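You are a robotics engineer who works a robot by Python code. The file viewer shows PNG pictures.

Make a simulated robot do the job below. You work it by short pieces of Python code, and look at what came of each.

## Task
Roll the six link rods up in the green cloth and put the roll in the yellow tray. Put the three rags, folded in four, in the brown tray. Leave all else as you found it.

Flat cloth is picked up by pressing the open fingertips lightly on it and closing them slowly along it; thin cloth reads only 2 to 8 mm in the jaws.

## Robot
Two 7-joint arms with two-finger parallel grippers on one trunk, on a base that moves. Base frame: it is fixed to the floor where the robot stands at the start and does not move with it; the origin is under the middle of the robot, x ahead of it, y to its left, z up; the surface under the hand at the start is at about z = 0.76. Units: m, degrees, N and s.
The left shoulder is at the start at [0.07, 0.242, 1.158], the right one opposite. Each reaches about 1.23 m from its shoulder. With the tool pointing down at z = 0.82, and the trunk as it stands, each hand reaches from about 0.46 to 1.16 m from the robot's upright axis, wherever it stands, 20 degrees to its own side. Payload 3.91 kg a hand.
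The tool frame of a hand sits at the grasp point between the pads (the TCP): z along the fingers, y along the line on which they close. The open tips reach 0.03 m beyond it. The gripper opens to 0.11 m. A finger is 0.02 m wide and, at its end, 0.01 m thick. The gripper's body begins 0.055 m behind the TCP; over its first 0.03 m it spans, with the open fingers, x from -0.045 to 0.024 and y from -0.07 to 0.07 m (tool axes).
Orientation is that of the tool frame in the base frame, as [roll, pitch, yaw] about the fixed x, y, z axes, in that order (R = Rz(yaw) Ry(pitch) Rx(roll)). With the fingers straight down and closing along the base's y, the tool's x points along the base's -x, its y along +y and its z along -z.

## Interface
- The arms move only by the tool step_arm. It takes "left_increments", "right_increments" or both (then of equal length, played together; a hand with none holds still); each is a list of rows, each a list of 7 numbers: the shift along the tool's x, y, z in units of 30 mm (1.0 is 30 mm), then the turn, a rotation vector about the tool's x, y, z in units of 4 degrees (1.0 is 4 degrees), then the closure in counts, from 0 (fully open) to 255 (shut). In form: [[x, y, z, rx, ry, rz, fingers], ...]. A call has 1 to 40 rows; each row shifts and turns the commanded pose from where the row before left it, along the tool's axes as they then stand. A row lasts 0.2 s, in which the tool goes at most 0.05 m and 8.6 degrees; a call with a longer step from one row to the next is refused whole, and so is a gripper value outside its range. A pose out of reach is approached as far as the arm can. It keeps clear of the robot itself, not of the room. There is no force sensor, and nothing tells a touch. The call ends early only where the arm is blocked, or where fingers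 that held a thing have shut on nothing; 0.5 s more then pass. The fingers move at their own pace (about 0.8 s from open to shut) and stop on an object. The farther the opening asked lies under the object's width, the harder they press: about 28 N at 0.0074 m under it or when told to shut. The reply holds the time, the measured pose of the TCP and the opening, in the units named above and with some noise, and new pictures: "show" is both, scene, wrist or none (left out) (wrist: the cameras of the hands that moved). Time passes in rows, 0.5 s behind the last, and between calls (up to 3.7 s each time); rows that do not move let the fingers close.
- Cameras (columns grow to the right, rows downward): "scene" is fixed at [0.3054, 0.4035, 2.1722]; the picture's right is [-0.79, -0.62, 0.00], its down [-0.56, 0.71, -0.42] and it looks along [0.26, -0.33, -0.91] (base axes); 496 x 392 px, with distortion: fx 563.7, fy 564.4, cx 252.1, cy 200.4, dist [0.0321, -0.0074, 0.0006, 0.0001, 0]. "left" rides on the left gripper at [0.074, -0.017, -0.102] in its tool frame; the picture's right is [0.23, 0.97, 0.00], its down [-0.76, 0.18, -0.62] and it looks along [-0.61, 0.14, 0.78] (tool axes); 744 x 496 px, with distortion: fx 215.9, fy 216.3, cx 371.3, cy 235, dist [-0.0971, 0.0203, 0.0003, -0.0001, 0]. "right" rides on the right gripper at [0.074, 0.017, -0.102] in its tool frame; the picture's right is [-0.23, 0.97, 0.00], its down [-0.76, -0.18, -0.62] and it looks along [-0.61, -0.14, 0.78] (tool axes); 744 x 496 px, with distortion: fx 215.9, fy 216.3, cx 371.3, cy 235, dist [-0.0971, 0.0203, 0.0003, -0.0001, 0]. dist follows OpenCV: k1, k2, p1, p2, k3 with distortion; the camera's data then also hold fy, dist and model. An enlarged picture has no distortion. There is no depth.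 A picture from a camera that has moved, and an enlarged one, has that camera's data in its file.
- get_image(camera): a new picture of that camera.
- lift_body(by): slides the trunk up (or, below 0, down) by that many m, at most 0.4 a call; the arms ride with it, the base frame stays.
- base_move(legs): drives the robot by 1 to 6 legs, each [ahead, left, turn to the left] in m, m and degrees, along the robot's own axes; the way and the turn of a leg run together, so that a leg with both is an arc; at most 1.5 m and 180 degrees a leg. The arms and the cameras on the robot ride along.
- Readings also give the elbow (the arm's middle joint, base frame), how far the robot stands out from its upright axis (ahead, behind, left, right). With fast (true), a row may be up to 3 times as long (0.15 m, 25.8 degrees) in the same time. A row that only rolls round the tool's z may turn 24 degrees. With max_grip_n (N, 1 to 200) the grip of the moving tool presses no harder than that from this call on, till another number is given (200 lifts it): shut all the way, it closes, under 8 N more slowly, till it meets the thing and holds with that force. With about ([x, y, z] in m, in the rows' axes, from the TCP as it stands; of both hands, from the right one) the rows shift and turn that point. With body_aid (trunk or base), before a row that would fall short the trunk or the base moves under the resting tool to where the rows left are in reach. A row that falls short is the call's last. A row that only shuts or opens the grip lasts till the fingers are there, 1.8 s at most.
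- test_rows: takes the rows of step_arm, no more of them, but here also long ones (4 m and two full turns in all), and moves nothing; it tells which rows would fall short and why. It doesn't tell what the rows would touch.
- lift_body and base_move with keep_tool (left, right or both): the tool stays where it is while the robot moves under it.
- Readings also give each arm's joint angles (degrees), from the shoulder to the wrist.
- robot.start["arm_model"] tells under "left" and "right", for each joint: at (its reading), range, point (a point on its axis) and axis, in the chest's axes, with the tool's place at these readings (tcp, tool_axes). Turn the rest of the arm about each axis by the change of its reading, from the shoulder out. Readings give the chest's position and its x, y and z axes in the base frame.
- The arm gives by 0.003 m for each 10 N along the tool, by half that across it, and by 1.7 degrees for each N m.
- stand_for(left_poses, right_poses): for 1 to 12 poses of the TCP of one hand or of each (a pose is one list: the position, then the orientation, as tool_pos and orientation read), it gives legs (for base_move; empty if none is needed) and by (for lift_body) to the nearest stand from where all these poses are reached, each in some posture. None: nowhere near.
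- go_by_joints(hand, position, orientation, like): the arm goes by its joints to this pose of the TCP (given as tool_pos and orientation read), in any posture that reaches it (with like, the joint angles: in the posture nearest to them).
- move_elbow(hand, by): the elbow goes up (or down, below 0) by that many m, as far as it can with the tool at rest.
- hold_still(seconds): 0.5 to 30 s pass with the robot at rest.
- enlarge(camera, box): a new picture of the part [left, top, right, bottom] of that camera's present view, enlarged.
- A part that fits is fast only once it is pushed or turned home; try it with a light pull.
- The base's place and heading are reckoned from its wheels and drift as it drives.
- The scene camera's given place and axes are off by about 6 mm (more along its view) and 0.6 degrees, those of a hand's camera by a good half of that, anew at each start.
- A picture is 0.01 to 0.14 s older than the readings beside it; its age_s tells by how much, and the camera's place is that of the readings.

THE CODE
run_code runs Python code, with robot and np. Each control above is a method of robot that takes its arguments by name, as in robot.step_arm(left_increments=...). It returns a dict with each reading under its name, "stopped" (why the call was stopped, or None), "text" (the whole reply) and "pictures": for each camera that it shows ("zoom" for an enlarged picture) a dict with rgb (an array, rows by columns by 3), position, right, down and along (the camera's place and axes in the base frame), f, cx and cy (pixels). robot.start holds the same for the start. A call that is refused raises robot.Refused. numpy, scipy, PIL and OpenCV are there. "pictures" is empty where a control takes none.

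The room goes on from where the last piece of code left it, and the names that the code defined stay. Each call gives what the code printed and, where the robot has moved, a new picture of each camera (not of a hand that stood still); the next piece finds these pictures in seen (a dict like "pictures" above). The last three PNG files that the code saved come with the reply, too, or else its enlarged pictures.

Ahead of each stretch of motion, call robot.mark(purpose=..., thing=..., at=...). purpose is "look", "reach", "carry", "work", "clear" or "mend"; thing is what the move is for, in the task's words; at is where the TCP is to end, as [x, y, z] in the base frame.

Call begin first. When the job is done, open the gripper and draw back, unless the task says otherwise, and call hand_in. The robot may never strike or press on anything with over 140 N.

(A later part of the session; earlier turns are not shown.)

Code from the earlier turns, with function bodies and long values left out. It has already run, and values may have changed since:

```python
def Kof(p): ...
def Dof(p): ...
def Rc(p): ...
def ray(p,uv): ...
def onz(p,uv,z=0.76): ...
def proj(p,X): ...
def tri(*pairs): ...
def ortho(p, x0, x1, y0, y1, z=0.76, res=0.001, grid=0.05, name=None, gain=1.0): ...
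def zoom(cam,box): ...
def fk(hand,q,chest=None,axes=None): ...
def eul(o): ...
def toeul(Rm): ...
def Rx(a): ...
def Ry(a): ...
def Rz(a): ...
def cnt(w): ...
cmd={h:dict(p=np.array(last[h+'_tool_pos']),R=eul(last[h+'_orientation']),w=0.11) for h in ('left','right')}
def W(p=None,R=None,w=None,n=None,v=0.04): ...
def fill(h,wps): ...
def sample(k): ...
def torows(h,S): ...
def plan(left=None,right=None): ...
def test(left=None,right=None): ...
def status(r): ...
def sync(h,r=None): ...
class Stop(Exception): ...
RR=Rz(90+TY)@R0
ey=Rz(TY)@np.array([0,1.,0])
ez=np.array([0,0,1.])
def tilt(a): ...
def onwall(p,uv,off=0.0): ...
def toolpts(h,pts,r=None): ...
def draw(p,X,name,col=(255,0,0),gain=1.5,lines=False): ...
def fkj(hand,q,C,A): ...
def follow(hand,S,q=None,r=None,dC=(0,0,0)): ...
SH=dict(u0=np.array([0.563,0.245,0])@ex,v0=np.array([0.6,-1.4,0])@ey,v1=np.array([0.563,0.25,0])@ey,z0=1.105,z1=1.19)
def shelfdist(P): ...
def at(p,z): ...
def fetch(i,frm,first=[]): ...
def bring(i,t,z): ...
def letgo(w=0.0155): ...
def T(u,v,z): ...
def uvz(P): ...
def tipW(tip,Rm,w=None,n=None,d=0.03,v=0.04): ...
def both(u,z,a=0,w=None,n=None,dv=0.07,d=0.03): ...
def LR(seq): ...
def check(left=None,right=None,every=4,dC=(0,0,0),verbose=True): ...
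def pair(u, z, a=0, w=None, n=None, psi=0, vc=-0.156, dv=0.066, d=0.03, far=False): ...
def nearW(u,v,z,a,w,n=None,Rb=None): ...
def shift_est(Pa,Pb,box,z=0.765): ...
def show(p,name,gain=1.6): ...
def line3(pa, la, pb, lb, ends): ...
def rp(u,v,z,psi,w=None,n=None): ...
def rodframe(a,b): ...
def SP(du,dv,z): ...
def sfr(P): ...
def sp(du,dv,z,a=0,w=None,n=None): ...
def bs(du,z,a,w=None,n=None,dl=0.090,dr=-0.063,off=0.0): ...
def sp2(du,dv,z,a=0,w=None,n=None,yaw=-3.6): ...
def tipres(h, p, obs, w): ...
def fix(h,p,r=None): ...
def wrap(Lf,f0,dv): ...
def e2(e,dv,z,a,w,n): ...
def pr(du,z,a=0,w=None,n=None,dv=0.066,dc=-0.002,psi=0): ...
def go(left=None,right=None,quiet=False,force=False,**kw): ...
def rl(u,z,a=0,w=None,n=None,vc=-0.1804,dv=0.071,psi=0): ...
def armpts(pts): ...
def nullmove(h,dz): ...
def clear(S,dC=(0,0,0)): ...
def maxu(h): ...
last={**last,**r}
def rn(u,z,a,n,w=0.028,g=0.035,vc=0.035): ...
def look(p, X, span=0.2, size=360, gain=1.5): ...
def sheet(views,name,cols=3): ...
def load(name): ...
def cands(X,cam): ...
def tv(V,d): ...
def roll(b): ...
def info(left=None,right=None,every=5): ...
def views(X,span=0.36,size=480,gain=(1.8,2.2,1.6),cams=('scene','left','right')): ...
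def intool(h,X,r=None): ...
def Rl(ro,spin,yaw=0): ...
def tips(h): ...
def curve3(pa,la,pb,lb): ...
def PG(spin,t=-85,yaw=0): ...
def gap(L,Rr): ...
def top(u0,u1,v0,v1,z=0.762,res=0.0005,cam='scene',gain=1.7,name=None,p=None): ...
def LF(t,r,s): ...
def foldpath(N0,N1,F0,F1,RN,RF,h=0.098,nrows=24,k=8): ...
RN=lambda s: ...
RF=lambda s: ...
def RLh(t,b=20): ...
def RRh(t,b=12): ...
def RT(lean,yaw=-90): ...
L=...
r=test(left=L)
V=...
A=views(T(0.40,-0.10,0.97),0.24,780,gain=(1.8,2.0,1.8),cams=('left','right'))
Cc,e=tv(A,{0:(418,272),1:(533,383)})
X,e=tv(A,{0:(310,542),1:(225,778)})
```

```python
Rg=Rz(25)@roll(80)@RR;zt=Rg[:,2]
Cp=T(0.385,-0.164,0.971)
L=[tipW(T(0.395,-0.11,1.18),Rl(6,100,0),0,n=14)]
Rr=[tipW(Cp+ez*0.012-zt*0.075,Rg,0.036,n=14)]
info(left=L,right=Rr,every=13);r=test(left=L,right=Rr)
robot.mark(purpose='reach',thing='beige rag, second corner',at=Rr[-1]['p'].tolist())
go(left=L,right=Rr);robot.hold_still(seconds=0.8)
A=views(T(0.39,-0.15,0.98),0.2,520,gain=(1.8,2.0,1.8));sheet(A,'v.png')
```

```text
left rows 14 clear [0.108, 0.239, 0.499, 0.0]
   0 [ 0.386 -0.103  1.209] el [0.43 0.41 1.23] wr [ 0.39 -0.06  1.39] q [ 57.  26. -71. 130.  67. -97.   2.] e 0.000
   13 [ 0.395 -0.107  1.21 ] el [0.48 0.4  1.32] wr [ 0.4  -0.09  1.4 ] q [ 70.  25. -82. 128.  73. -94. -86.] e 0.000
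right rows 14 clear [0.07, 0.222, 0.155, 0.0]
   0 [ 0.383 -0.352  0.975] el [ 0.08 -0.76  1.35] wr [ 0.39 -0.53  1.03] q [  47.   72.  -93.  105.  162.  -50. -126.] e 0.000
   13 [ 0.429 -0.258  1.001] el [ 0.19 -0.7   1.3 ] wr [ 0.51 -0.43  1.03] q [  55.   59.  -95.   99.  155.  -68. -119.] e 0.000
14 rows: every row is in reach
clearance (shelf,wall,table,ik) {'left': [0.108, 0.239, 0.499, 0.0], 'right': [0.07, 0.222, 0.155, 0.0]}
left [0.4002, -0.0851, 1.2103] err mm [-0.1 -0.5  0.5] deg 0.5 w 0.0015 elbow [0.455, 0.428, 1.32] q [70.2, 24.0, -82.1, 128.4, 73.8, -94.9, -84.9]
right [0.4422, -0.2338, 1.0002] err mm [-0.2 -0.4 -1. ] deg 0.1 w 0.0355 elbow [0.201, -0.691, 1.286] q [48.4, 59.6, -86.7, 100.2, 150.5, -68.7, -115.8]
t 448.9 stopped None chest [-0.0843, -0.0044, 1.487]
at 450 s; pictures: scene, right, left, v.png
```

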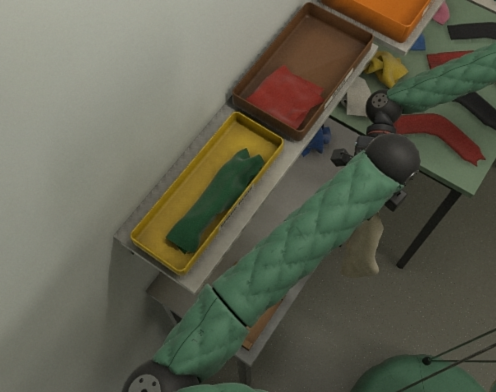

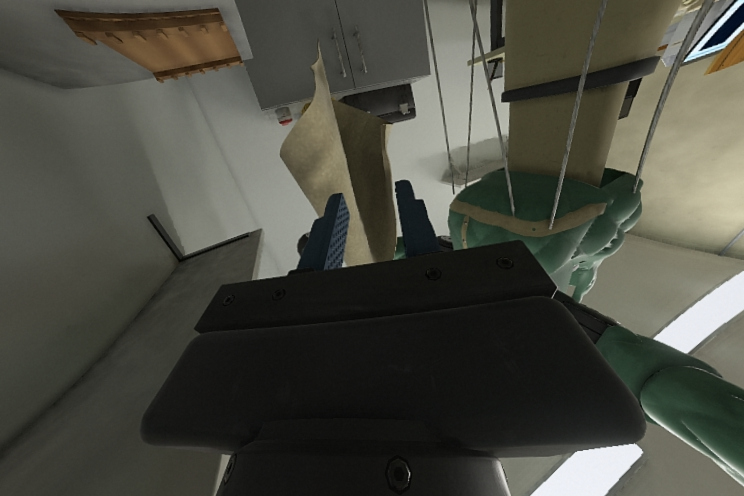

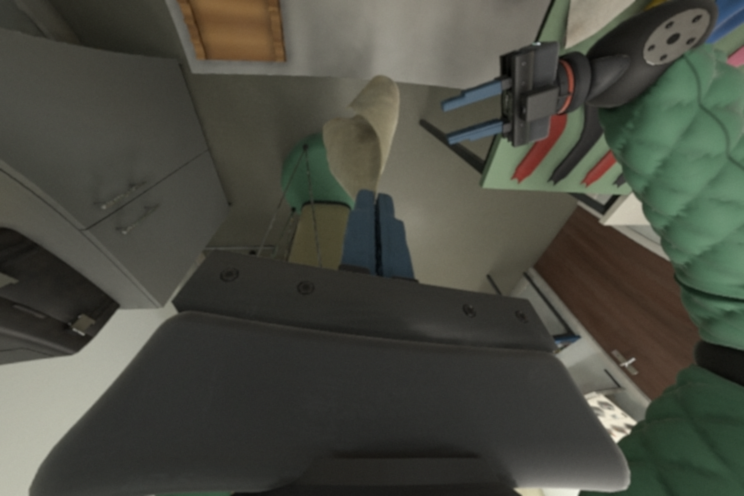

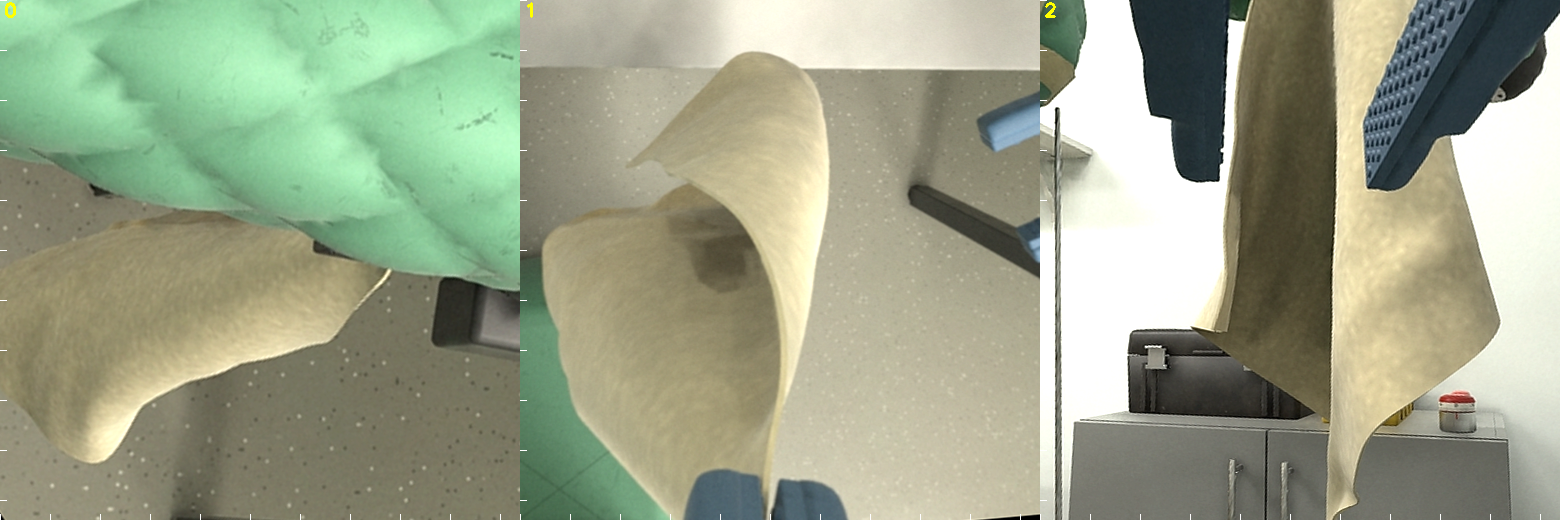

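```python
for a in [(95,462),(135,405),(60,445)]:
  for b in [(186,332),(148,328)]:
    X,e=tv(A,{0:a,2:b});print(a,b,uvz(X).round(3),e)
B=views(T(0.35,-0.125,0.975),0.12,520,gain=(1.8,2.0,1.6));sheet(B,'v.png')
```

```text
(95, 462) (186, 332) [ 0.321 -0.087  0.956] [9.2, 9.2]
(95, 462) (148, 328) [ 0.312 -0.092  0.956] [0.4, 0.4]
(135, 405) (186, 332) [ 0.337 -0.107  0.954] [2.9, 2.9]
(135, 405) (148, 328) [ 0.329 -0.112  0.954] [6.0, 6.0]
(60, 445) (186, 332) [ 0.322 -0.076  0.955] [3.4, 3.4]
(60, 445) (148, 328) [ 0.313 -0.081  0.955] [6.6, 6.6]
at 454 s; pictures: v.png
```

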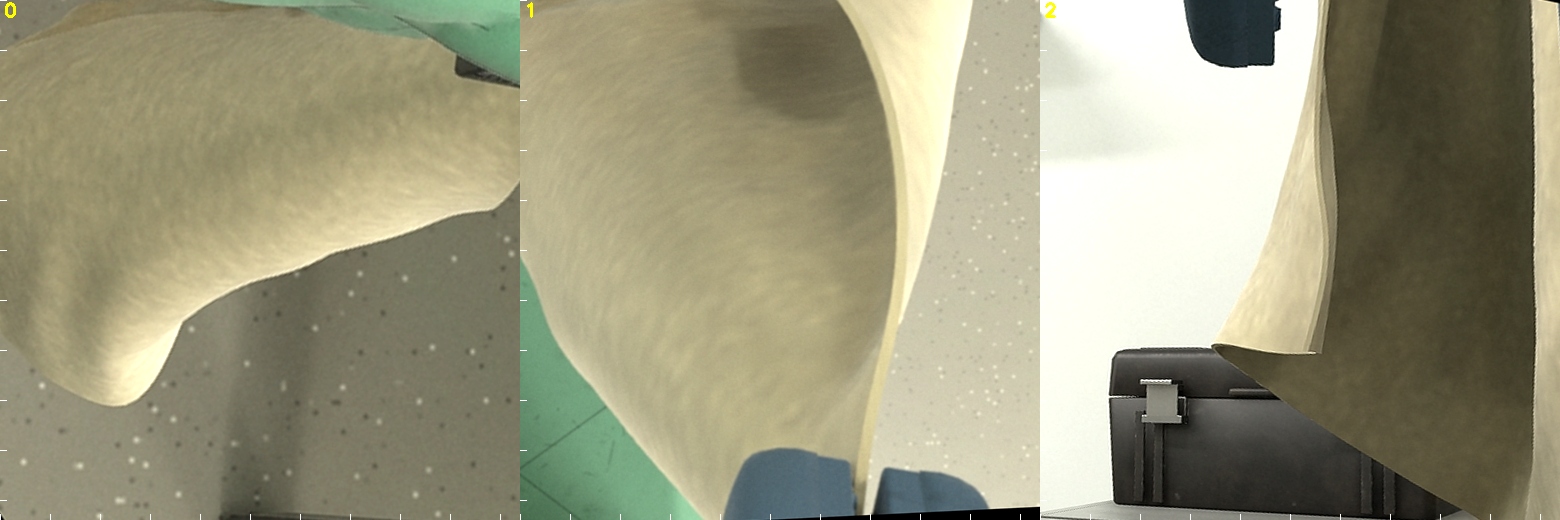

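```python
B0=B
d=ray(B[2],(278,352))[0];o=B[2]['position'];s=(-0.115-o@ey)/(d@ey);Cp=o+s*d;print(uvz(Cp),uvz(d))
Rg=Rz(26)@roll(80)@RR;zt=Rg[:,2];dh=zt*np.array([1,1,0]);dh/=np.linalg.norm(dh)
Rr=[tipW(Cp+ez*0.012-zt*0.045,Rg,0.03,n=7)]
r=test(right=Rr)
robot.mark(purpose='reach',thing='beige rag, second corner',at=Rr[-1]['p'].tolist())
go(right=Rr)
B=views(Cp+ez*0.01,0.12,520,gain=(1.8,2.0,1.6));sheet(B,'v.png')
```

```text
[ 0.3502 -0.115   0.954 ] [-0.395   0.9184  0.0233]
7 rows: every row is in reach
clearance (shelf,wall,table,ik) {'right': [0.082, 0.229, 0.143, 0.0]}
left [0.3993, -0.0851, 1.2107] err mm [-1.  -0.5  0.9] deg 0.4 w 0.0015 elbow [0.455, 0.427, 1.321] q [70.2, 24.0, -82.1, 128.5, 73.7, -94.9, -84.8]
right [0.3912, -0.1601, 0.9782] err mm [-0.9 -0.4 -0.9] deg 0.3 w 0.0296 elbow [0.212, -0.672, 1.259] q [46.3, 56.1, -89.3, 105.0, 147.7, -60.6, -114.9]
t 456.1 stopped None chest [-0.0845, -0.004, 1.4876]
at 456 s; pictures: scene, right, v.png
```

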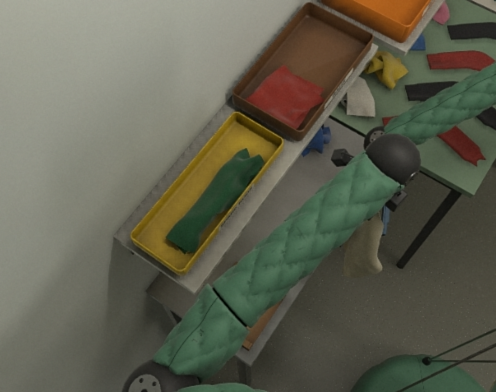

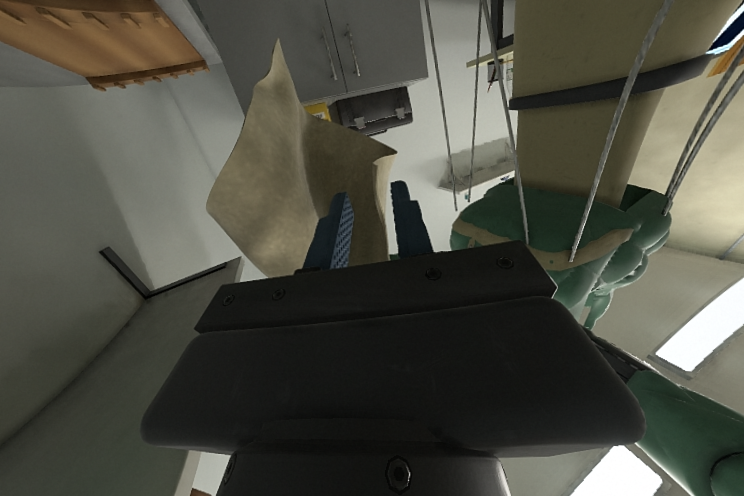

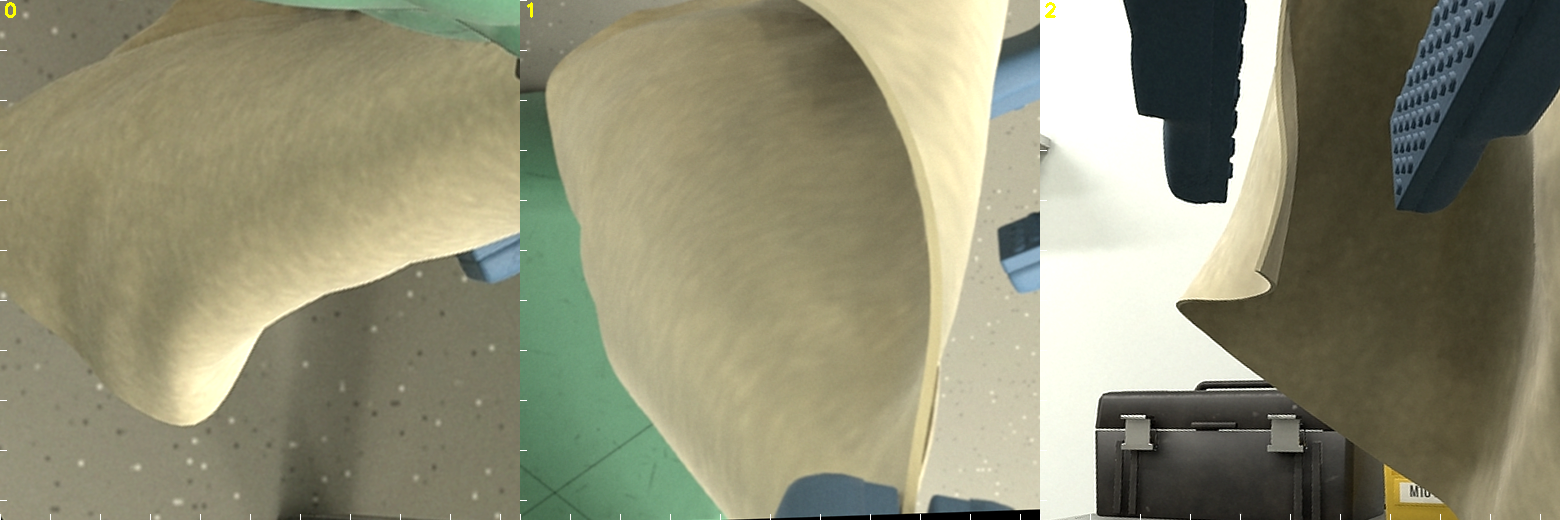

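```python
X,e=tri((B0[2],(272,352)),(B[2],(216,272)));ct=intool('right',X);print(uvz(X).round(4),e,ct.round(4),np.linalg.norm(X-tips('left')),proj(B[0],X[None]),proj(B[1],X[None]))
X2,e=tri((B0[2],(282,352)),(B[2],(231,286)));print(uvz(X2).round(4),e,intool('right',X2).round(4))
X3,e=tri((B0[2],(173,347)),(B[2],(137,305)),(B[0],(190,425)));print(uvz(X3).round(4),e,intool('right',X3).round(4))
```

```text
[ 0.3606 -0.1538  0.9533] [0.0045, 0.0045] [0.0187 0.0065 0.038 ] 0.23399567762890172 [[394.9259 217.3607]] [[420.9704 199.8816]]
[ 0.355  -0.134   0.9541] [0.004, 0.004] [0.0145 0.0029 0.0578]
[ 0.3123 -0.1005  0.9568] [0.0018, 0.0016, 0.0002] [0.0036 0.0265 0.1056]
at 456 s; pictures: none, as the robot has not moved
```

```python
p0=cmd['right']['p'].copy();B1=B
p1=p0+Rg@np.array([0.005,0.003,0.022])
go(right=[W(p1,Rg,0.03,n=3)],quiet=True)
B=views(X+ez*0.01,0.10,520,gain=(1.8,2.0,1.6));sheet(B,'v.png')
```

```text
at 460 s; pictures: scene, right, v.png
```

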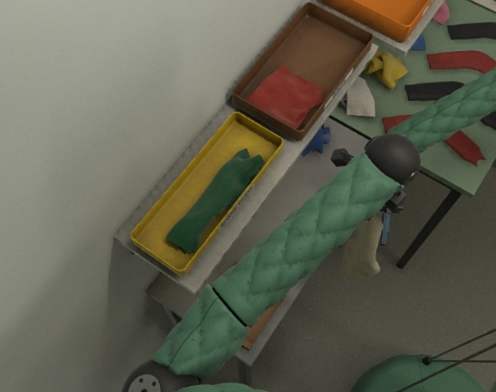

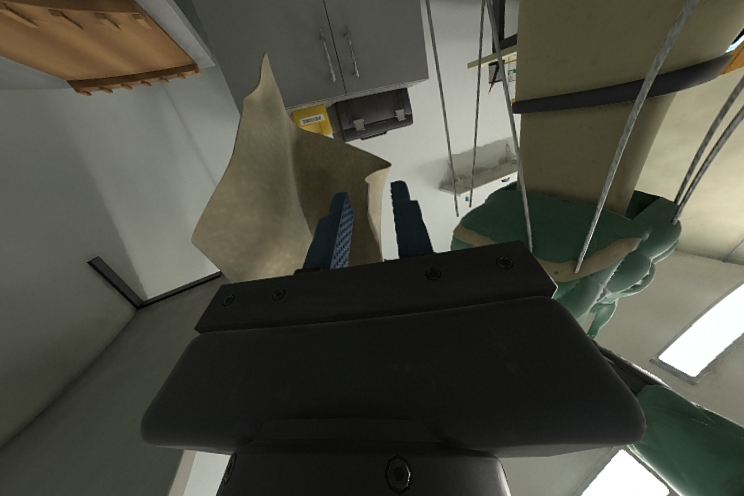

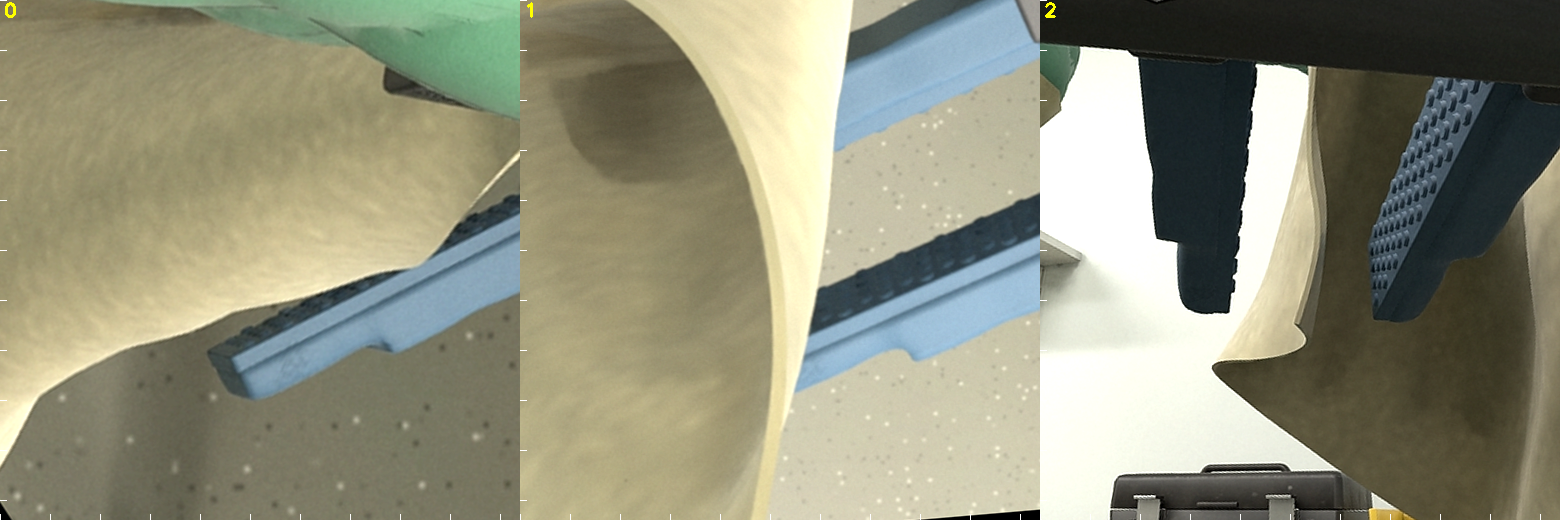

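```python
for prs in [((B1[2],(216,272)),(B[2],(256,324))),((B0[2],(272,352)),(B1[2],(216,272)),(B[2],(256,324))),((B0[2],(272,352)),(B[2],(256,324))),((B1[2],(231,286)),(B[2],(266,341))),((B1[2],(137,305)),(B[2],(173,367)))]:
    X,e=tri(*prs);print(uvz(X).round(4),e,intool('right',X).round(4),round(np.linalg.norm(X-tips('left')),3),proj(B[0],X[None]).round(0))
d=ray(B[2],(256,324))[0];o=B[2]['position']
for zz in (0.015,0.025,0.035,0.045,0.055):
    s=(zz-intool('right',o)[2])/(d@Rg[:,2]);X=o+s*d;print(zz,intool('right',X).round(4),uvz(X).round(4),proj(B[0],X[None]).round(0),proj(B[1],X[None]).round(0),proj(B1[2],X[None]).round(0),proj(B0[2],X[None]).round(0))
```

```text
[ 0.3592 -0.1574  0.9515] [0.0024, 0.0024] [0.0164 0.0069 0.0139] 0.237 [[252. 269.]]
[ 0.3569 -0.1453  0.9539] [0.0046, 0.0046, 0.0008] [0.012  0.0037 0.0252] 0.233 [[200. 280.]]
[ 0.3567 -0.1388  0.9541] [0.0022, 0.0022] [0.0108 0.001  0.031 ] 0.232 [[169. 281.]]
[ 0.3574 -0.146   0.951 ] [0.0022, 0.0022] [0.015  0.0036 0.0249] 0.236 [[197. 278.]]
[ 0.3276 -0.1272  0.9514] [0.0026, 0.0026] [0.0096 0.0221 0.0544] 0.24 [[108. 432.]]
0.015 [0.0175 0.005  0.0152] [ 0.3605 -0.1556  0.9502] [[241. 262.]] [[258. 241.]] [[236. 289.]] [[245. 366.]]
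0.025 [0.0129 0.0038 0.0252] [ 0.3569 -0.1455  0.953 ] [[199. 280.]] [[210. 265.]] [[238. 284.]] [[250. 353.]]
0.035 [0.0083 0.0026 0.0352] [ 0.3533 -0.1354  0.9558] [[157. 298.]] [[161. 289.]] [[240. 279.]] [[254. 342.]]
0.045 [0.0037 0.0014 0.0452] [ 0.3497 -0.1253  0.9586] [[114. 316.]] [[111. 314.]] [[242. 275.]] [[258. 331.]]
0.055 [-0.0009  0.0003  0.0552] [ 0.3461 -0.1153  0.9615] [[ 71. 335.]] [[ 61. 340.]] [[243. 272.]] [[262. 321.]]
at 460 s; pictures: none, as the robot has not moved
```

```python
p0=cmd['right']['p'].copy()
p1=p0+Rg@np.array([-0.003,0.002,0.028])
go(right=[W(p1,Rg,0.03,n=3),W(p1,Rg,0.0,n=4),W(p1,Rg,0.0,n=2)],max_grip_n=25)
B=views(tips('right'),0.10,520,gain=(1.8,2.0,2.2));sheet(B,'v.png');print(np.linalg.norm(tips('left')-tips('right')))
```

```text
clearance (shelf,wall,table,ik) {'right': [0.139, 0.284, 0.195, 0.0]}
left [0.3996, -0.0849, 1.2107] err mm [-0.7 -0.3  0.9] deg 0.5 w 0.0015 elbow [0.455, 0.427, 1.321] q [70.2, 24.0, -82.2, 128.4, 73.7, -94.9, -84.9]
right [0.3635, -0.1191, 0.9675] err mm [-0.4  0.4 -0.9] deg 0.2 w 0.002 elbow [0.217, -0.658, 1.241] q [44.9, 53.8, -90.4, 107.2, 145.7, -55.7, -113.9]
t 462.5 stopped None chest [-0.0845, -0.0035, 1.4879]
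0.22434745432428443
at 463 s; pictures: scene, right, v.png
```

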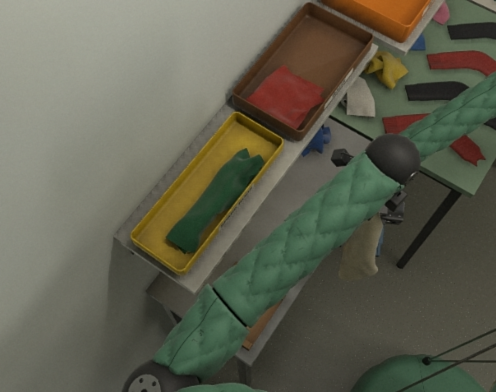

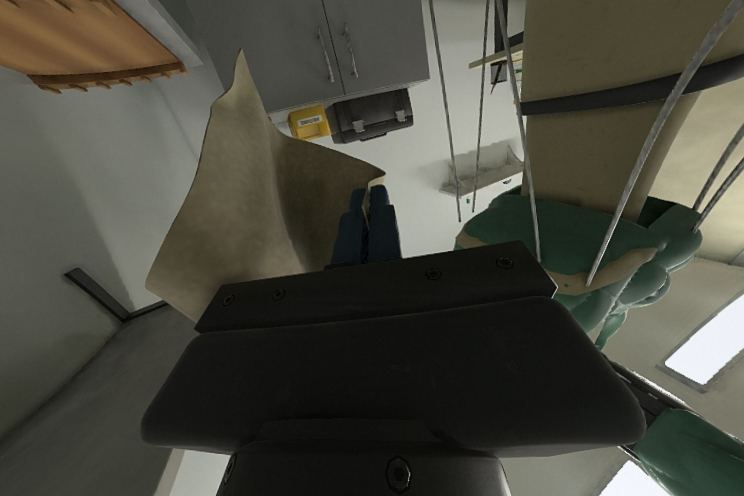

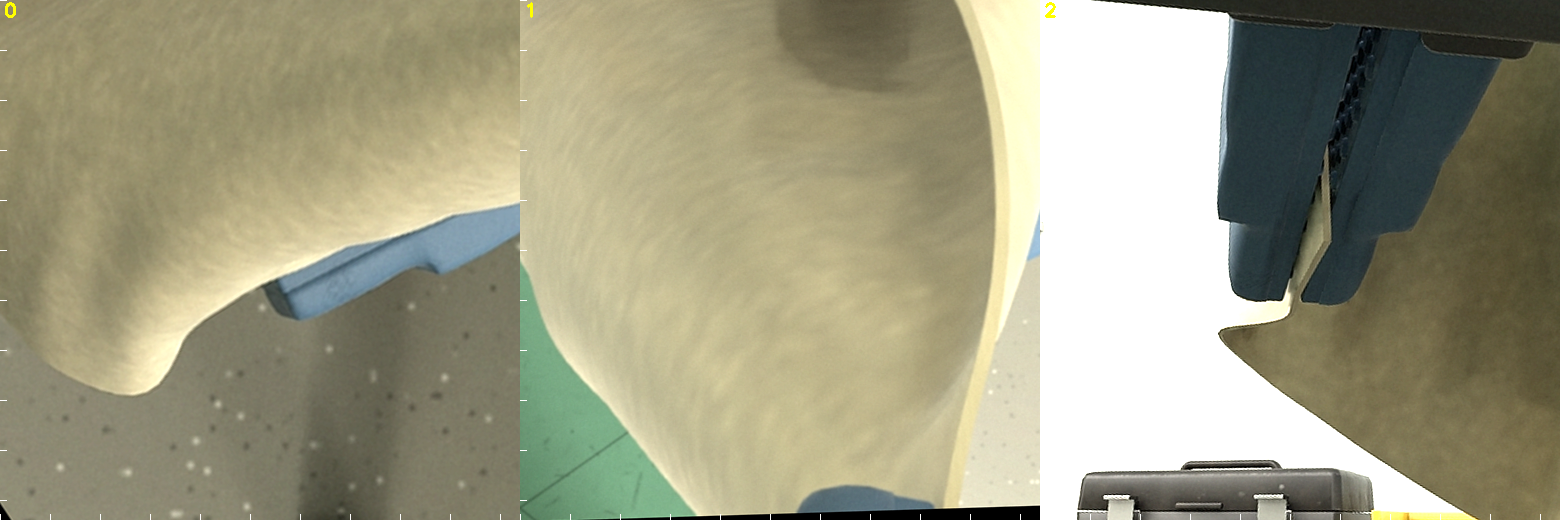

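```python
vL,vR=-0.062,-0.277
La=[tipW(T(0.39,-0.08,1.06),Rl(22,52),0,n=7),tipW(T(0.39,vL,0.94),Rl(40,5),0,n=7)]
Ra=[tipW(T(0.365,-0.225,0.925),Rz(12)@roll(50)@RR,0,n=7),tipW(T(0.39,vR,0.922),roll(20)@RR,0,n=7)]
print(gap(La,Ra));r=test(left=La,right=Ra)
if 'every row is in reach' in r['text'] and max(gap(La,Ra))<0.224:
    robot.mark(purpose='work',thing='beige rag, spread between the hands',at=La[-1]['p'].tolist())
    go(left=La,right=Ra)
    V=views(T(0.39,-0.172,0.85),0.34,520); sheet(V,'v.png')
```

```text
[0.214, 0.209, 0.205, 0.203, 0.202, 0.201, 0.2, 0.199, 0.2, 0.202, 0.205, 0.209, 0.212, 0.216]
14 rows: every row is in reach
clearance (shelf,wall,table,ik) {'left': [0.085, 0.249, 0.234, 0.0], 'right': [0.126, 0.297, 0.201, 0.0]}
left [0.3903, -0.0203, 0.964] err mm [-1.5  0.6  1. ] deg 0.4 w 0.0015 elbow [0.196, 0.569, 1.117] q [29.0, 40.8, -69.0, 122.3, 53.0, -54.6, -24.0]
right [0.4051, -0.2657, 0.9501] err mm [-0.3 -0.7 -0.1] deg 0.3 w 0.002 elbow [0.205, -0.719, 1.377] q [67.4, 65.1, -110.0, 122.9, 68.5, -45.6, -32.8]
t 466.2 stopped None chest [-0.0874, -0.0018, 1.4876]
at 466 s; pictures: scene, right, left, v.png
```

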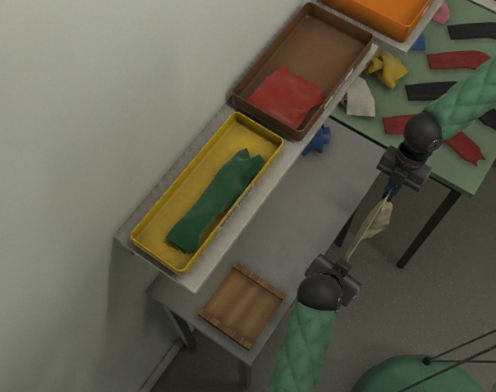

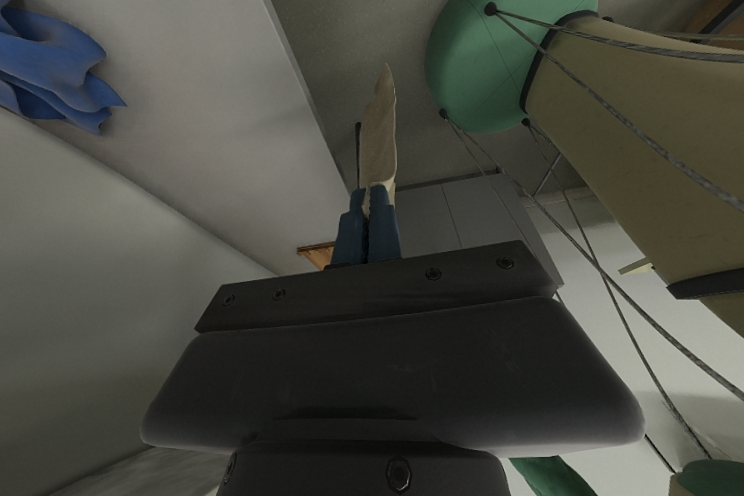

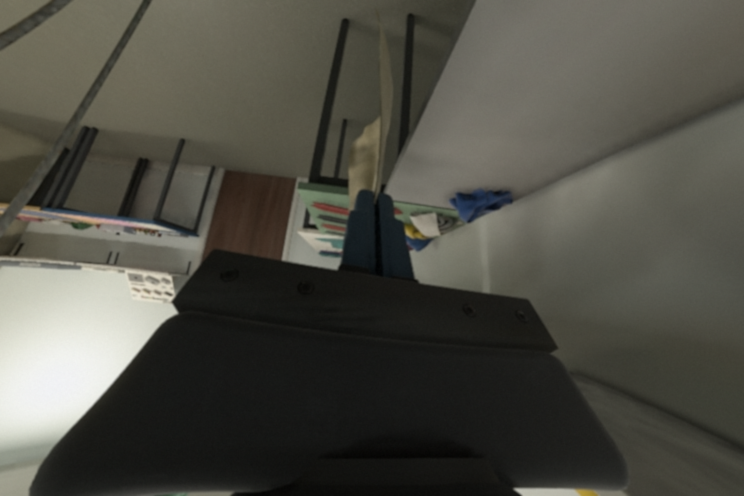

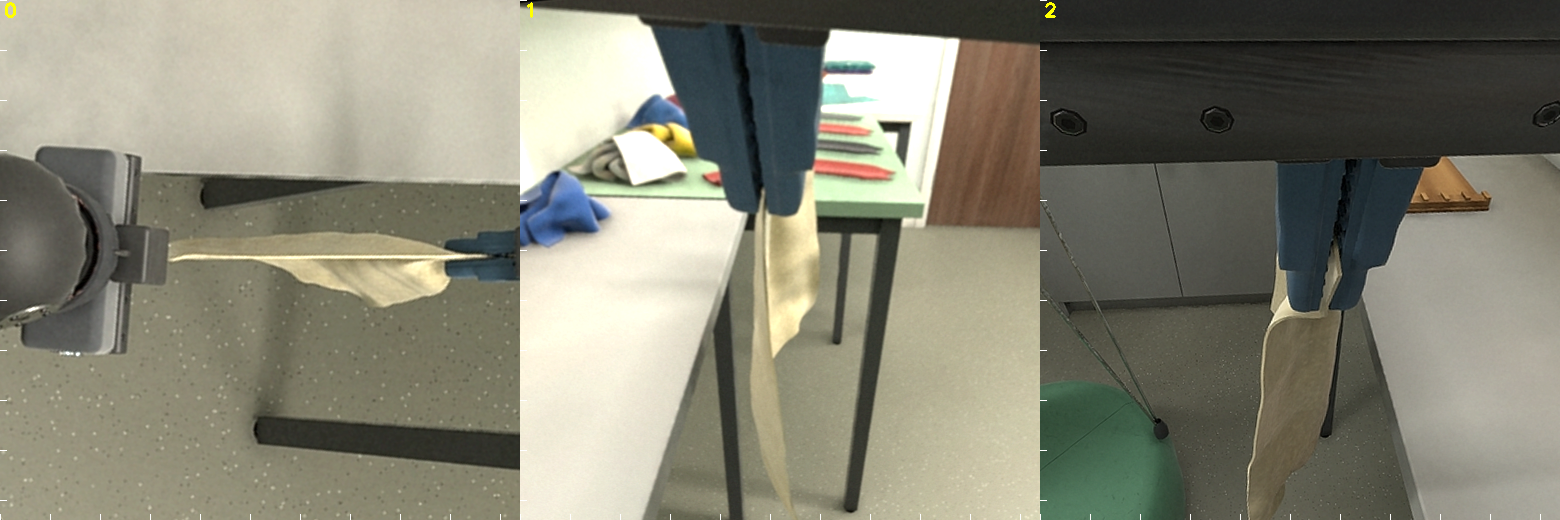

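```python
Lb=[tipW(T(0.46,vL,0.85),Rl(38,0),0,n=4),tipW(T(0.55,vL,0.797),Rl(34,-12),0,n=5),tipW(T(0.655,vL,0.776),Rl(32,-22),0,n=6)]
Rb=[tipW(T(0.453,vR,0.835),roll(22)@RR,0,n=4),tipW(T(0.535,vR,0.79),roll(26)@RR,0,n=5),tipW(T(0.635,vR,0.773),roll(28)@RR,0,n=6)]
print(gap(Lb,Rb));r=test(left=Lb,right=Rb);info(left=Lb,right=Rb,every=14)
robot.mark(purpose='work',thing='beige rag, lay it flat over the table edge',at=Lb[-1]['p'].tolist())
go(left=Lb,right=Rb)
top(0.38,0.70,-0.36,0.0,name='t.png',gain=1.4);
V=views(T(0.54,-0.172,0.76),0.36,520,gain=(1.4,2,1.6)); sheet(V,'v.png')
```

```text
[0.216, 0.216, 0.216, 0.216, 0.216, 0.216, 0.216, 0.216, 0.216, 0.216, 0.216, 0.216, 0.216, 0.216, 0.216]
15 rows: every row is in reach
left rows 15 clear [0.079, 0.039, 0.062, 0.0]
   0 [ 0.407 -0.043  0.936] el [0.23 0.55 1.11] wr [0.41 0.08 1.08] q [ 29.  40. -69. 117.  55. -52. -27.] e 0.000
   14 [ 0.655 -0.046  0.801] el [0.32 0.4  1.1 ] wr [0.66 0.05 0.96] q [ 38.  23. -65.  75.  70. -55. -29.] e 0.000
right rows 15 clear [0.029, 0.071, 0.077, 0.0]
   0 [ 0.406 -0.287  0.924] el [ 0.18 -0.72  1.36] wr [ 0.41 -0.35  1.1 ] q [  66.   62. -110.  118.   71.  -43.  -35.] e 0.000
   14 [ 0.635 -0.291  0.799] el [ 0.3  -0.6   1.26] wr [ 0.63 -0.38  0.97] q [  59.   42. -101.   76.  106.  -42.  -74.] e 0.000
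clearance (shelf,wall,table,ik) {'left': [0.079, 0.039, 0.062, 0.0], 'right': [0.029, 0.071, 0.077, 0.0]}
left [0.6538, -0.0086, 0.8019] err mm [-2.8  0.9  0.5] deg 0.3 w 0.0015 elbow [0.293, 0.431, 1.093] q [37.2, 24.0, -64.9, 77.4, 68.4, -55.3, -27.2]
right [0.6479, -0.2548, 0.7973] err mm [-2.4  0.4 -2.2] deg 0.1 w 0.002 elbow [0.327, -0.589, 1.269] q [59.3, 43.4, -101.1, 78.1, 104.7, -41.0, -73.3]
t 471.2 stopped None chest [-0.0856, -0.0016, 1.4876]
at 472 s; pictures: scene, right, left, t.png, v.png
```

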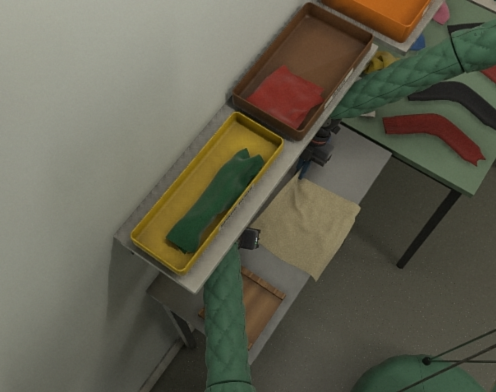

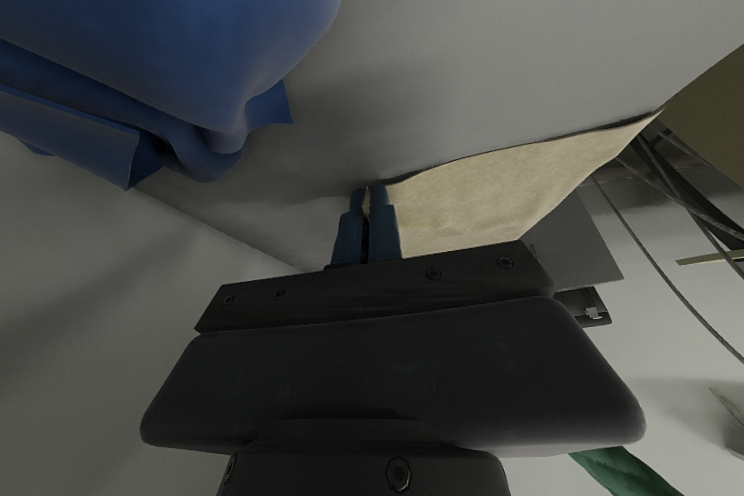

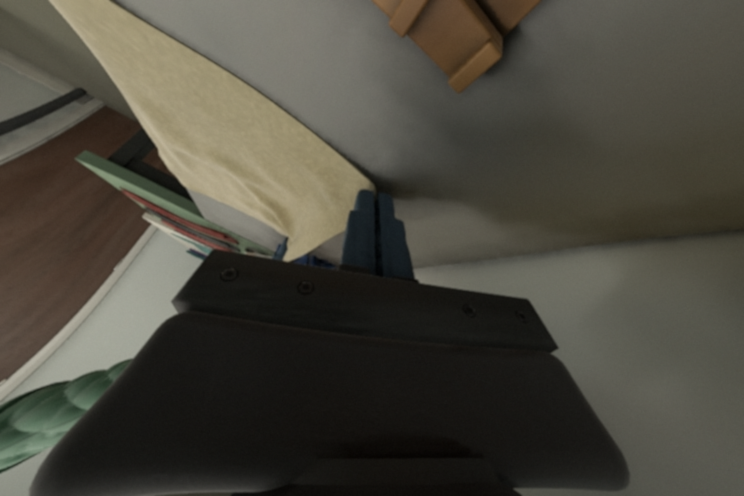

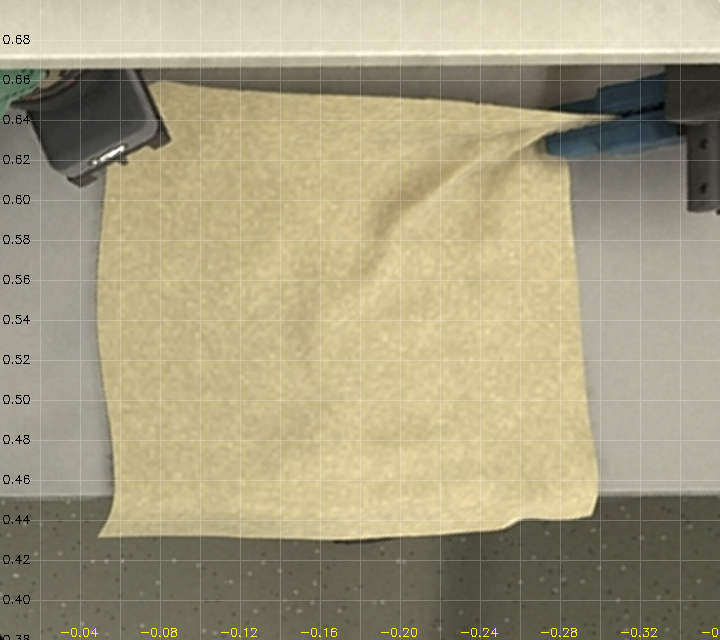

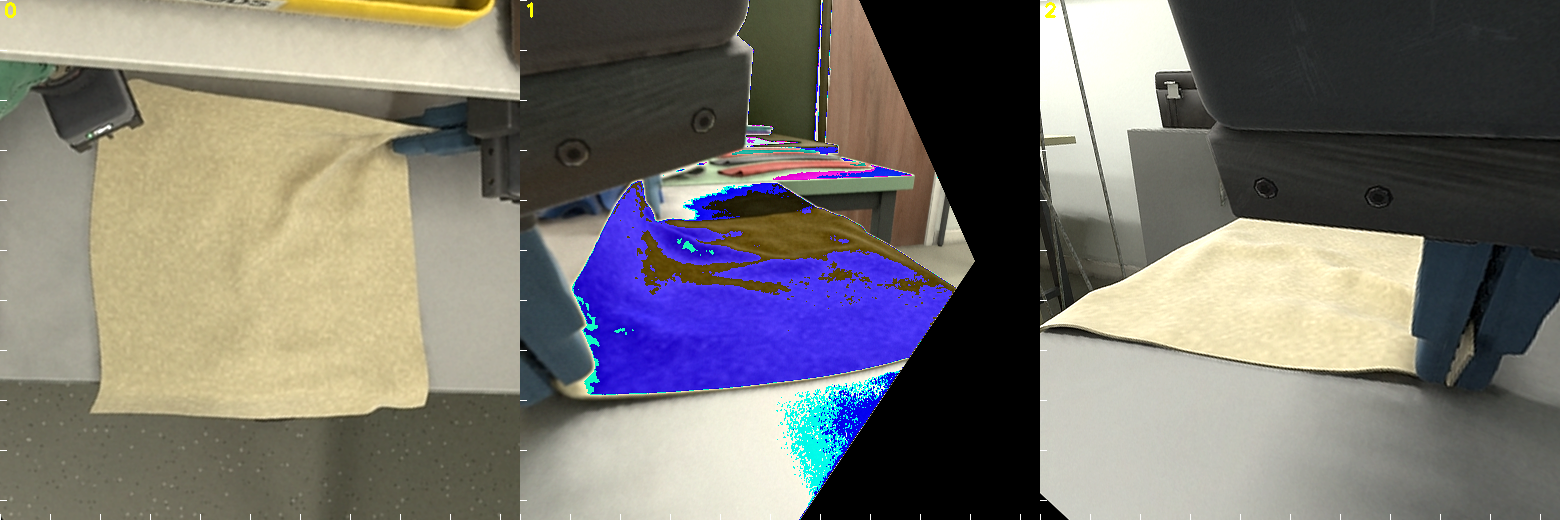

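```python
Rq=roll(28)@RR
R1=[tipW(T(0.637,-0.279,0.768),Rq,0,n=2)]
R2=[tipW(T(0.640,-0.280,0.770),Rq,0.03,n=2),tipW(T(0.640,-0.303,0.815),roll(28)@tilt(-8)@Rz(10)@RR,0.036,n=3),tipW(T(0.50,-0.21,0.86),roll(12)@tilt(-35)@Rz(75)@RR,0.045,n=8),tipW(T(0.40,-0.10,0.81),tilt(-68)@Rz(145)@RR,0.05,n=10),tipW(T(0.403,-0.066,0.753),PG(-180,-86),0.052,n=5)]
info(right=R1+R2,every=8);r=test(right=R1+R2)
robot.mark(purpose='work',thing='beige rag, lay the far edge down',at=R1[-1]['p'].tolist())
go(right=R1,quiet=True)
robot.mark(purpose='reach',thing='beige rag, near-left corner',at=R2[-1]['p'].tolist())
go(right=R2)
top(0.38,0.70,-0.36,0.0,name='t.png',gain=1.4);
A=views(T(0.44,-0.065,0.755),0.12,520,gain=(1.5,1.8,1.6));B=views(T(0.665,-0.28,0.762),0.14,520,gain=(1.5,1.8,1.6));sheet(A+B,'v.png')
```

```text
right rows 33 clear [0.017, 0.066, 0.072, 0.0]
   0 [ 0.636 -0.292  0.796] el [ 0.3  -0.6   1.26] wr [ 0.64 -0.38  0.96] q [  59.   42. -101.   76.  106.  -42.  -75.] e 0.000
   8 [ 0.622 -0.31   0.855] el [ 0.28 -0.65  1.32] wr [ 0.58 -0.38  1.03] q [  65.   49. -106.   90.   82.  -32.  -73.] e 0.000
   16 [ 0.483 -0.215  0.884] el [ 0.24 -0.66  1.29] wr [ 0.37 -0.25  1.04] q [  59.   51. -110.  116.    6.  -51.  -61.] e 0.000
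   24 [ 0.385 -0.127  0.846] el [ 0.32 -0.54  1.21] wr [ 0.22 -0.12  0.95] q [  56.   33. -128.  116.  -22.  -89.  -92.] e 0.000
   32 [ 0.373 -0.066  0.755] el [ 0.36 -0.35  1.14] wr [ 0.18 -0.07  0.77] q [  53.   11. -146.   92.  -32. -111. -129.] e 0.000
33 rows: every row is in reach
clearance (shelf,wall,table,ik) {'right': [0.017, 0.066, 0.072, 0.0]}
time: 473.6
left_tool_pos: [0.6539, -0.0084, 0.8019]
left_orientation: [-166.7, 29.2, 118.9]
left_width: 0.0015
left_joint angles: [37.1, 24.2, -65.0, 77.7, 68.2, -55.2, -27.0]
left_elbow: [0.293, 0.432, 1.094]
right_tool_pos: [0.6487, -0.2611, 0.7995]
right_orientation: [-177.8, 27.8, -84.6]
right_width: 0.0355
right_joint angles: [59.0, 44.3, -100.6, 79.1, 103.3, -40.0, -74.4]
right_elbow: [0.321, -0.596, 1.271]
right joints allow a turn about the tool's z of: [280.0, -90.0]
trunk travel left (down, up): [-0.933, 0.007]
robot x, y, heading: [-0.0927, 0.0002, -0.2]
stands out: [0.82, 0.27, 0.53, 0.69]
chest position: [-0.0834, -0.0027, 1.4881]
chest axes: [[1.0, -0.0032, -0.0091], [0.0033, 1.0, 0.0017], [0.0091, -0.0017, 1.0]]
stopped in row 5 (right hand): the arm was blocked; the commanded pose is now the measured one
Traceback (most recent call last):
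  File "code173", line 8, in <module>
    go(right=R2)
    ~~^^^^^^^^^^
  File "code86", line 18, in go
    return _go(left,right,quiet,**kw)
  File "code7", line 79, in go
    raise Stop(r['stopped'])
Stop: stopped in row 5 (right hand): the arm was blocked; the commanded pose is now the measured one
at 474 s; pictures: scene, right
```

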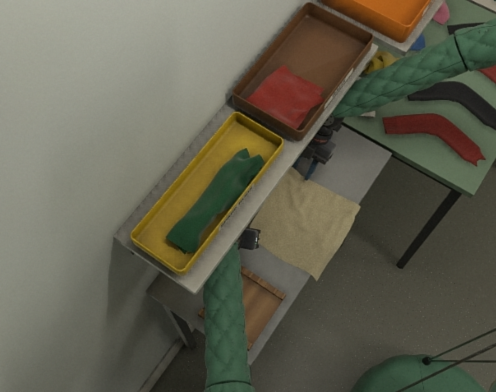

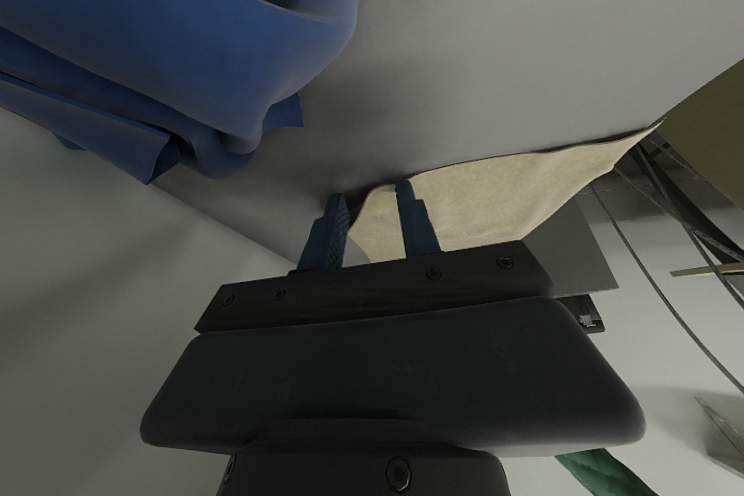

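```python
r=robot.hold_still(seconds=0.5);last={**last,**r};sync('right');cmd['right']['w']=0.0355
top(0.56,0.79,-0.52,0.24,z=1.16,name='t.png',gain=1.4,res=0.0007);
for dz in (-0.08,-0.14):
    q,pts=nullmove('right',dz);print(dz,q.round(0),uvz(pts[3]).round(3))
p=load('693_right');show(look(p,T(0.62,-0.44,1.12),0.3,700,2.0),'b.png',1.0)
```

```text
-0.08 [ 43.  44. -74.  79.  87. -53. -73.] [ 0.231 -0.609  1.186]
-0.14 [ 32.  40. -55.  79.  77. -62. -74.] [ 0.19  -0.581  1.126]
at 474 s; pictures: scene, t.png, b.png
```

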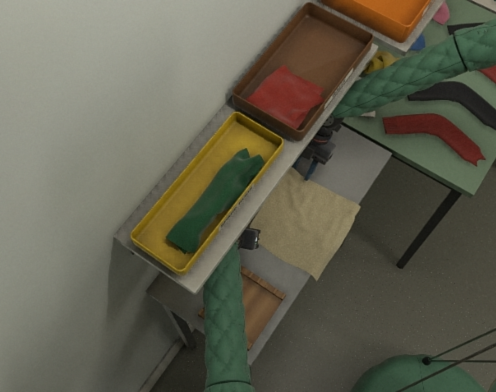

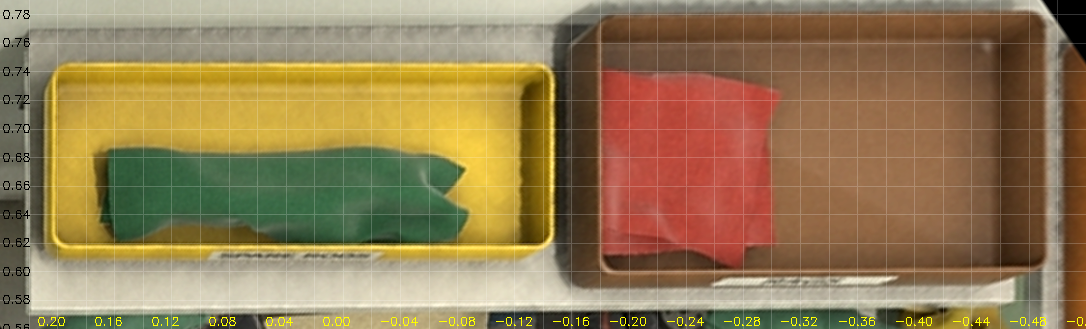

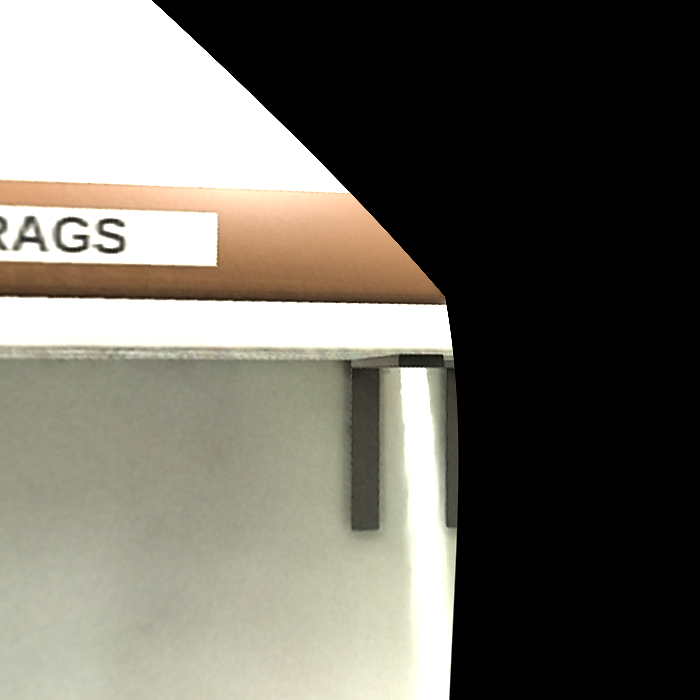

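```python
print(SH);SH['u0']=0.565;SH['z0']=1.125
def armpts(pts):
    F=np.vstack([pts[3]+np.linspace(0,1,4)[:,None]*(pts[4]-pts[3]),pts[4]+np.linspace(0,1,13)[1:,None]*(pts[5]-pts[4])])
    return F,np.r_[np.linspace(0.064,0.062,4),np.linspace(0.062,0.05,12)]
robot.mark(purpose='mend',thing='right elbow, lower it clear of the shelf',at=list(last['right_tool_pos']))
r=robot.move_elbow(hand='right',by=-0.13);last={**last,**r};print(r['stopped'],r['right_elbow'],r['right_joint angles']);sync('right')
R2=[tipW(T(0.632,-0.30,0.808),roll(28)@tilt(-12)@Rz(10)@RR,0.036,n=3),tipW(T(0.50,-0.21,0.845),roll(12)@tilt(-38)@Rz(75)@RR,0.045,n=8),tipW(T(0.40,-0.10,0.81),tilt(-68)@Rz(145)@RR,0.05,n=10),tipW(T(0.403,-0.066,0.753),PG(-180,-86),0.052,n=5)]
info(right=R2,every=5);r=test(right=R2)
```

```text
{'u0': np.float64(0.5757984189577804), 'v0': np.float64(-1.4313099728506715), 'v1': np.float64(0.21818268373434405), 'z0': 1.128, 'z1': 1.19}
None [0.221, -0.568, 1.133] [32.4, 40.1, -56.0, 79.0, 78.0, -61.7, -74.2]
right rows 28 clear [0.057, 0.077, 0.082, 0.0]
   0 [ 0.632 -0.305  0.813] el [ 0.18 -0.59  1.13] wr [ 0.62 -0.39  0.98] q [ 32.  41. -55.  81.  77. -59. -75.] e 0.000
   5 [ 0.597 -0.299  0.85 ] el [ 0.15 -0.64  1.16] wr [ 0.54 -0.36  1.02] q [ 29.  48. -59.  96.  56. -50. -80.] e 0.000
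   10 [ 0.511 -0.239  0.866] el [ 0.11 -0.65  1.16] wr [ 0.41 -0.27  1.02] q [ 25.  51. -65. 112.  20. -52. -83.] e 0.000
   15 [ 0.44  -0.18   0.863] el [ 0.1  -0.63  1.13] wr [ 0.3  -0.19  1.  ] q [ 23.  47. -76. 118. -13. -63. -98.] e 0.000
   20 [ 0.379 -0.119  0.835] el [ 0.11 -0.58  1.09] wr [ 0.21 -0.11  0.93] q [  23.   41.  -90.  114.  -40.  -76. -121.] e 0.000
   25 [ 0.373 -0.078  0.786] el [ 0.15 -0.52  1.05] wr [ 0.19 -0.07  0.82] q [  26.   33. -100.  101.  -59.  -84. -143.] e 0.000
   27 [ 0.373 -0.066  0.755] el [ 0.16 -0.48  1.04] wr [ 0.18 -0.07  0.77] q [  26.   29. -104.   93.  -65.  -87. -151.] e 0.000
28 rows: every row is in reach
at 476 s; pictures: scene
```

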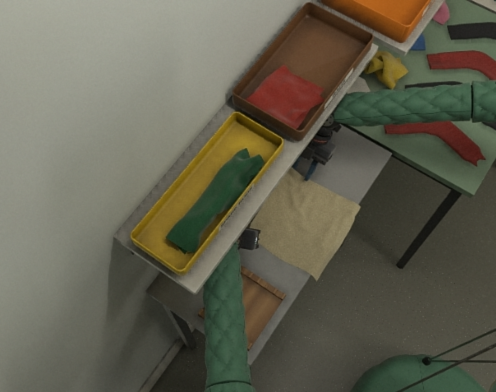

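```python
robot.mark(purpose='reach',thing='beige rag, near-left corner',at=R2[-1]['p'].tolist())
go(right=R2)
top(0.38,0.70,-0.36,0.0,name='t.png',gain=1.4);
A=views(T(0.44,-0.065,0.755),0.12,520,gain=(1.5,1.8,1.6));B=views(T(0.665,-0.28,0.762),0.14,520,gain=(1.5,1.8,1.6));sheet(A+B,'v.png')
```

```text
clearance (shelf,wall,table,ik) {'right': [0.057, 0.077, 0.082, 0.0]}
left [0.6544, -0.0074, 0.8015] err mm [-2.2  2.1  0.1] deg 0.3 w 0.0015 elbow [0.294, 0.431, 1.093] q [37.3, 24.0, -65.0, 77.3, 68.3, -55.4, -27.1]
right [0.3764, -0.0447, 0.7538] err mm [ 0.2  0.4 -1.3] deg 0.7 w 0.0507 elbow [0.174, -0.474, 1.041] q [25.3, 29.1, -102.8, 92.7, -67.0, -86.7, -151.3]
t 482.2 stopped None chest [-0.0858, 0.0001, 1.4866]
at 482 s; pictures: scene, right, t.png, v.png
```

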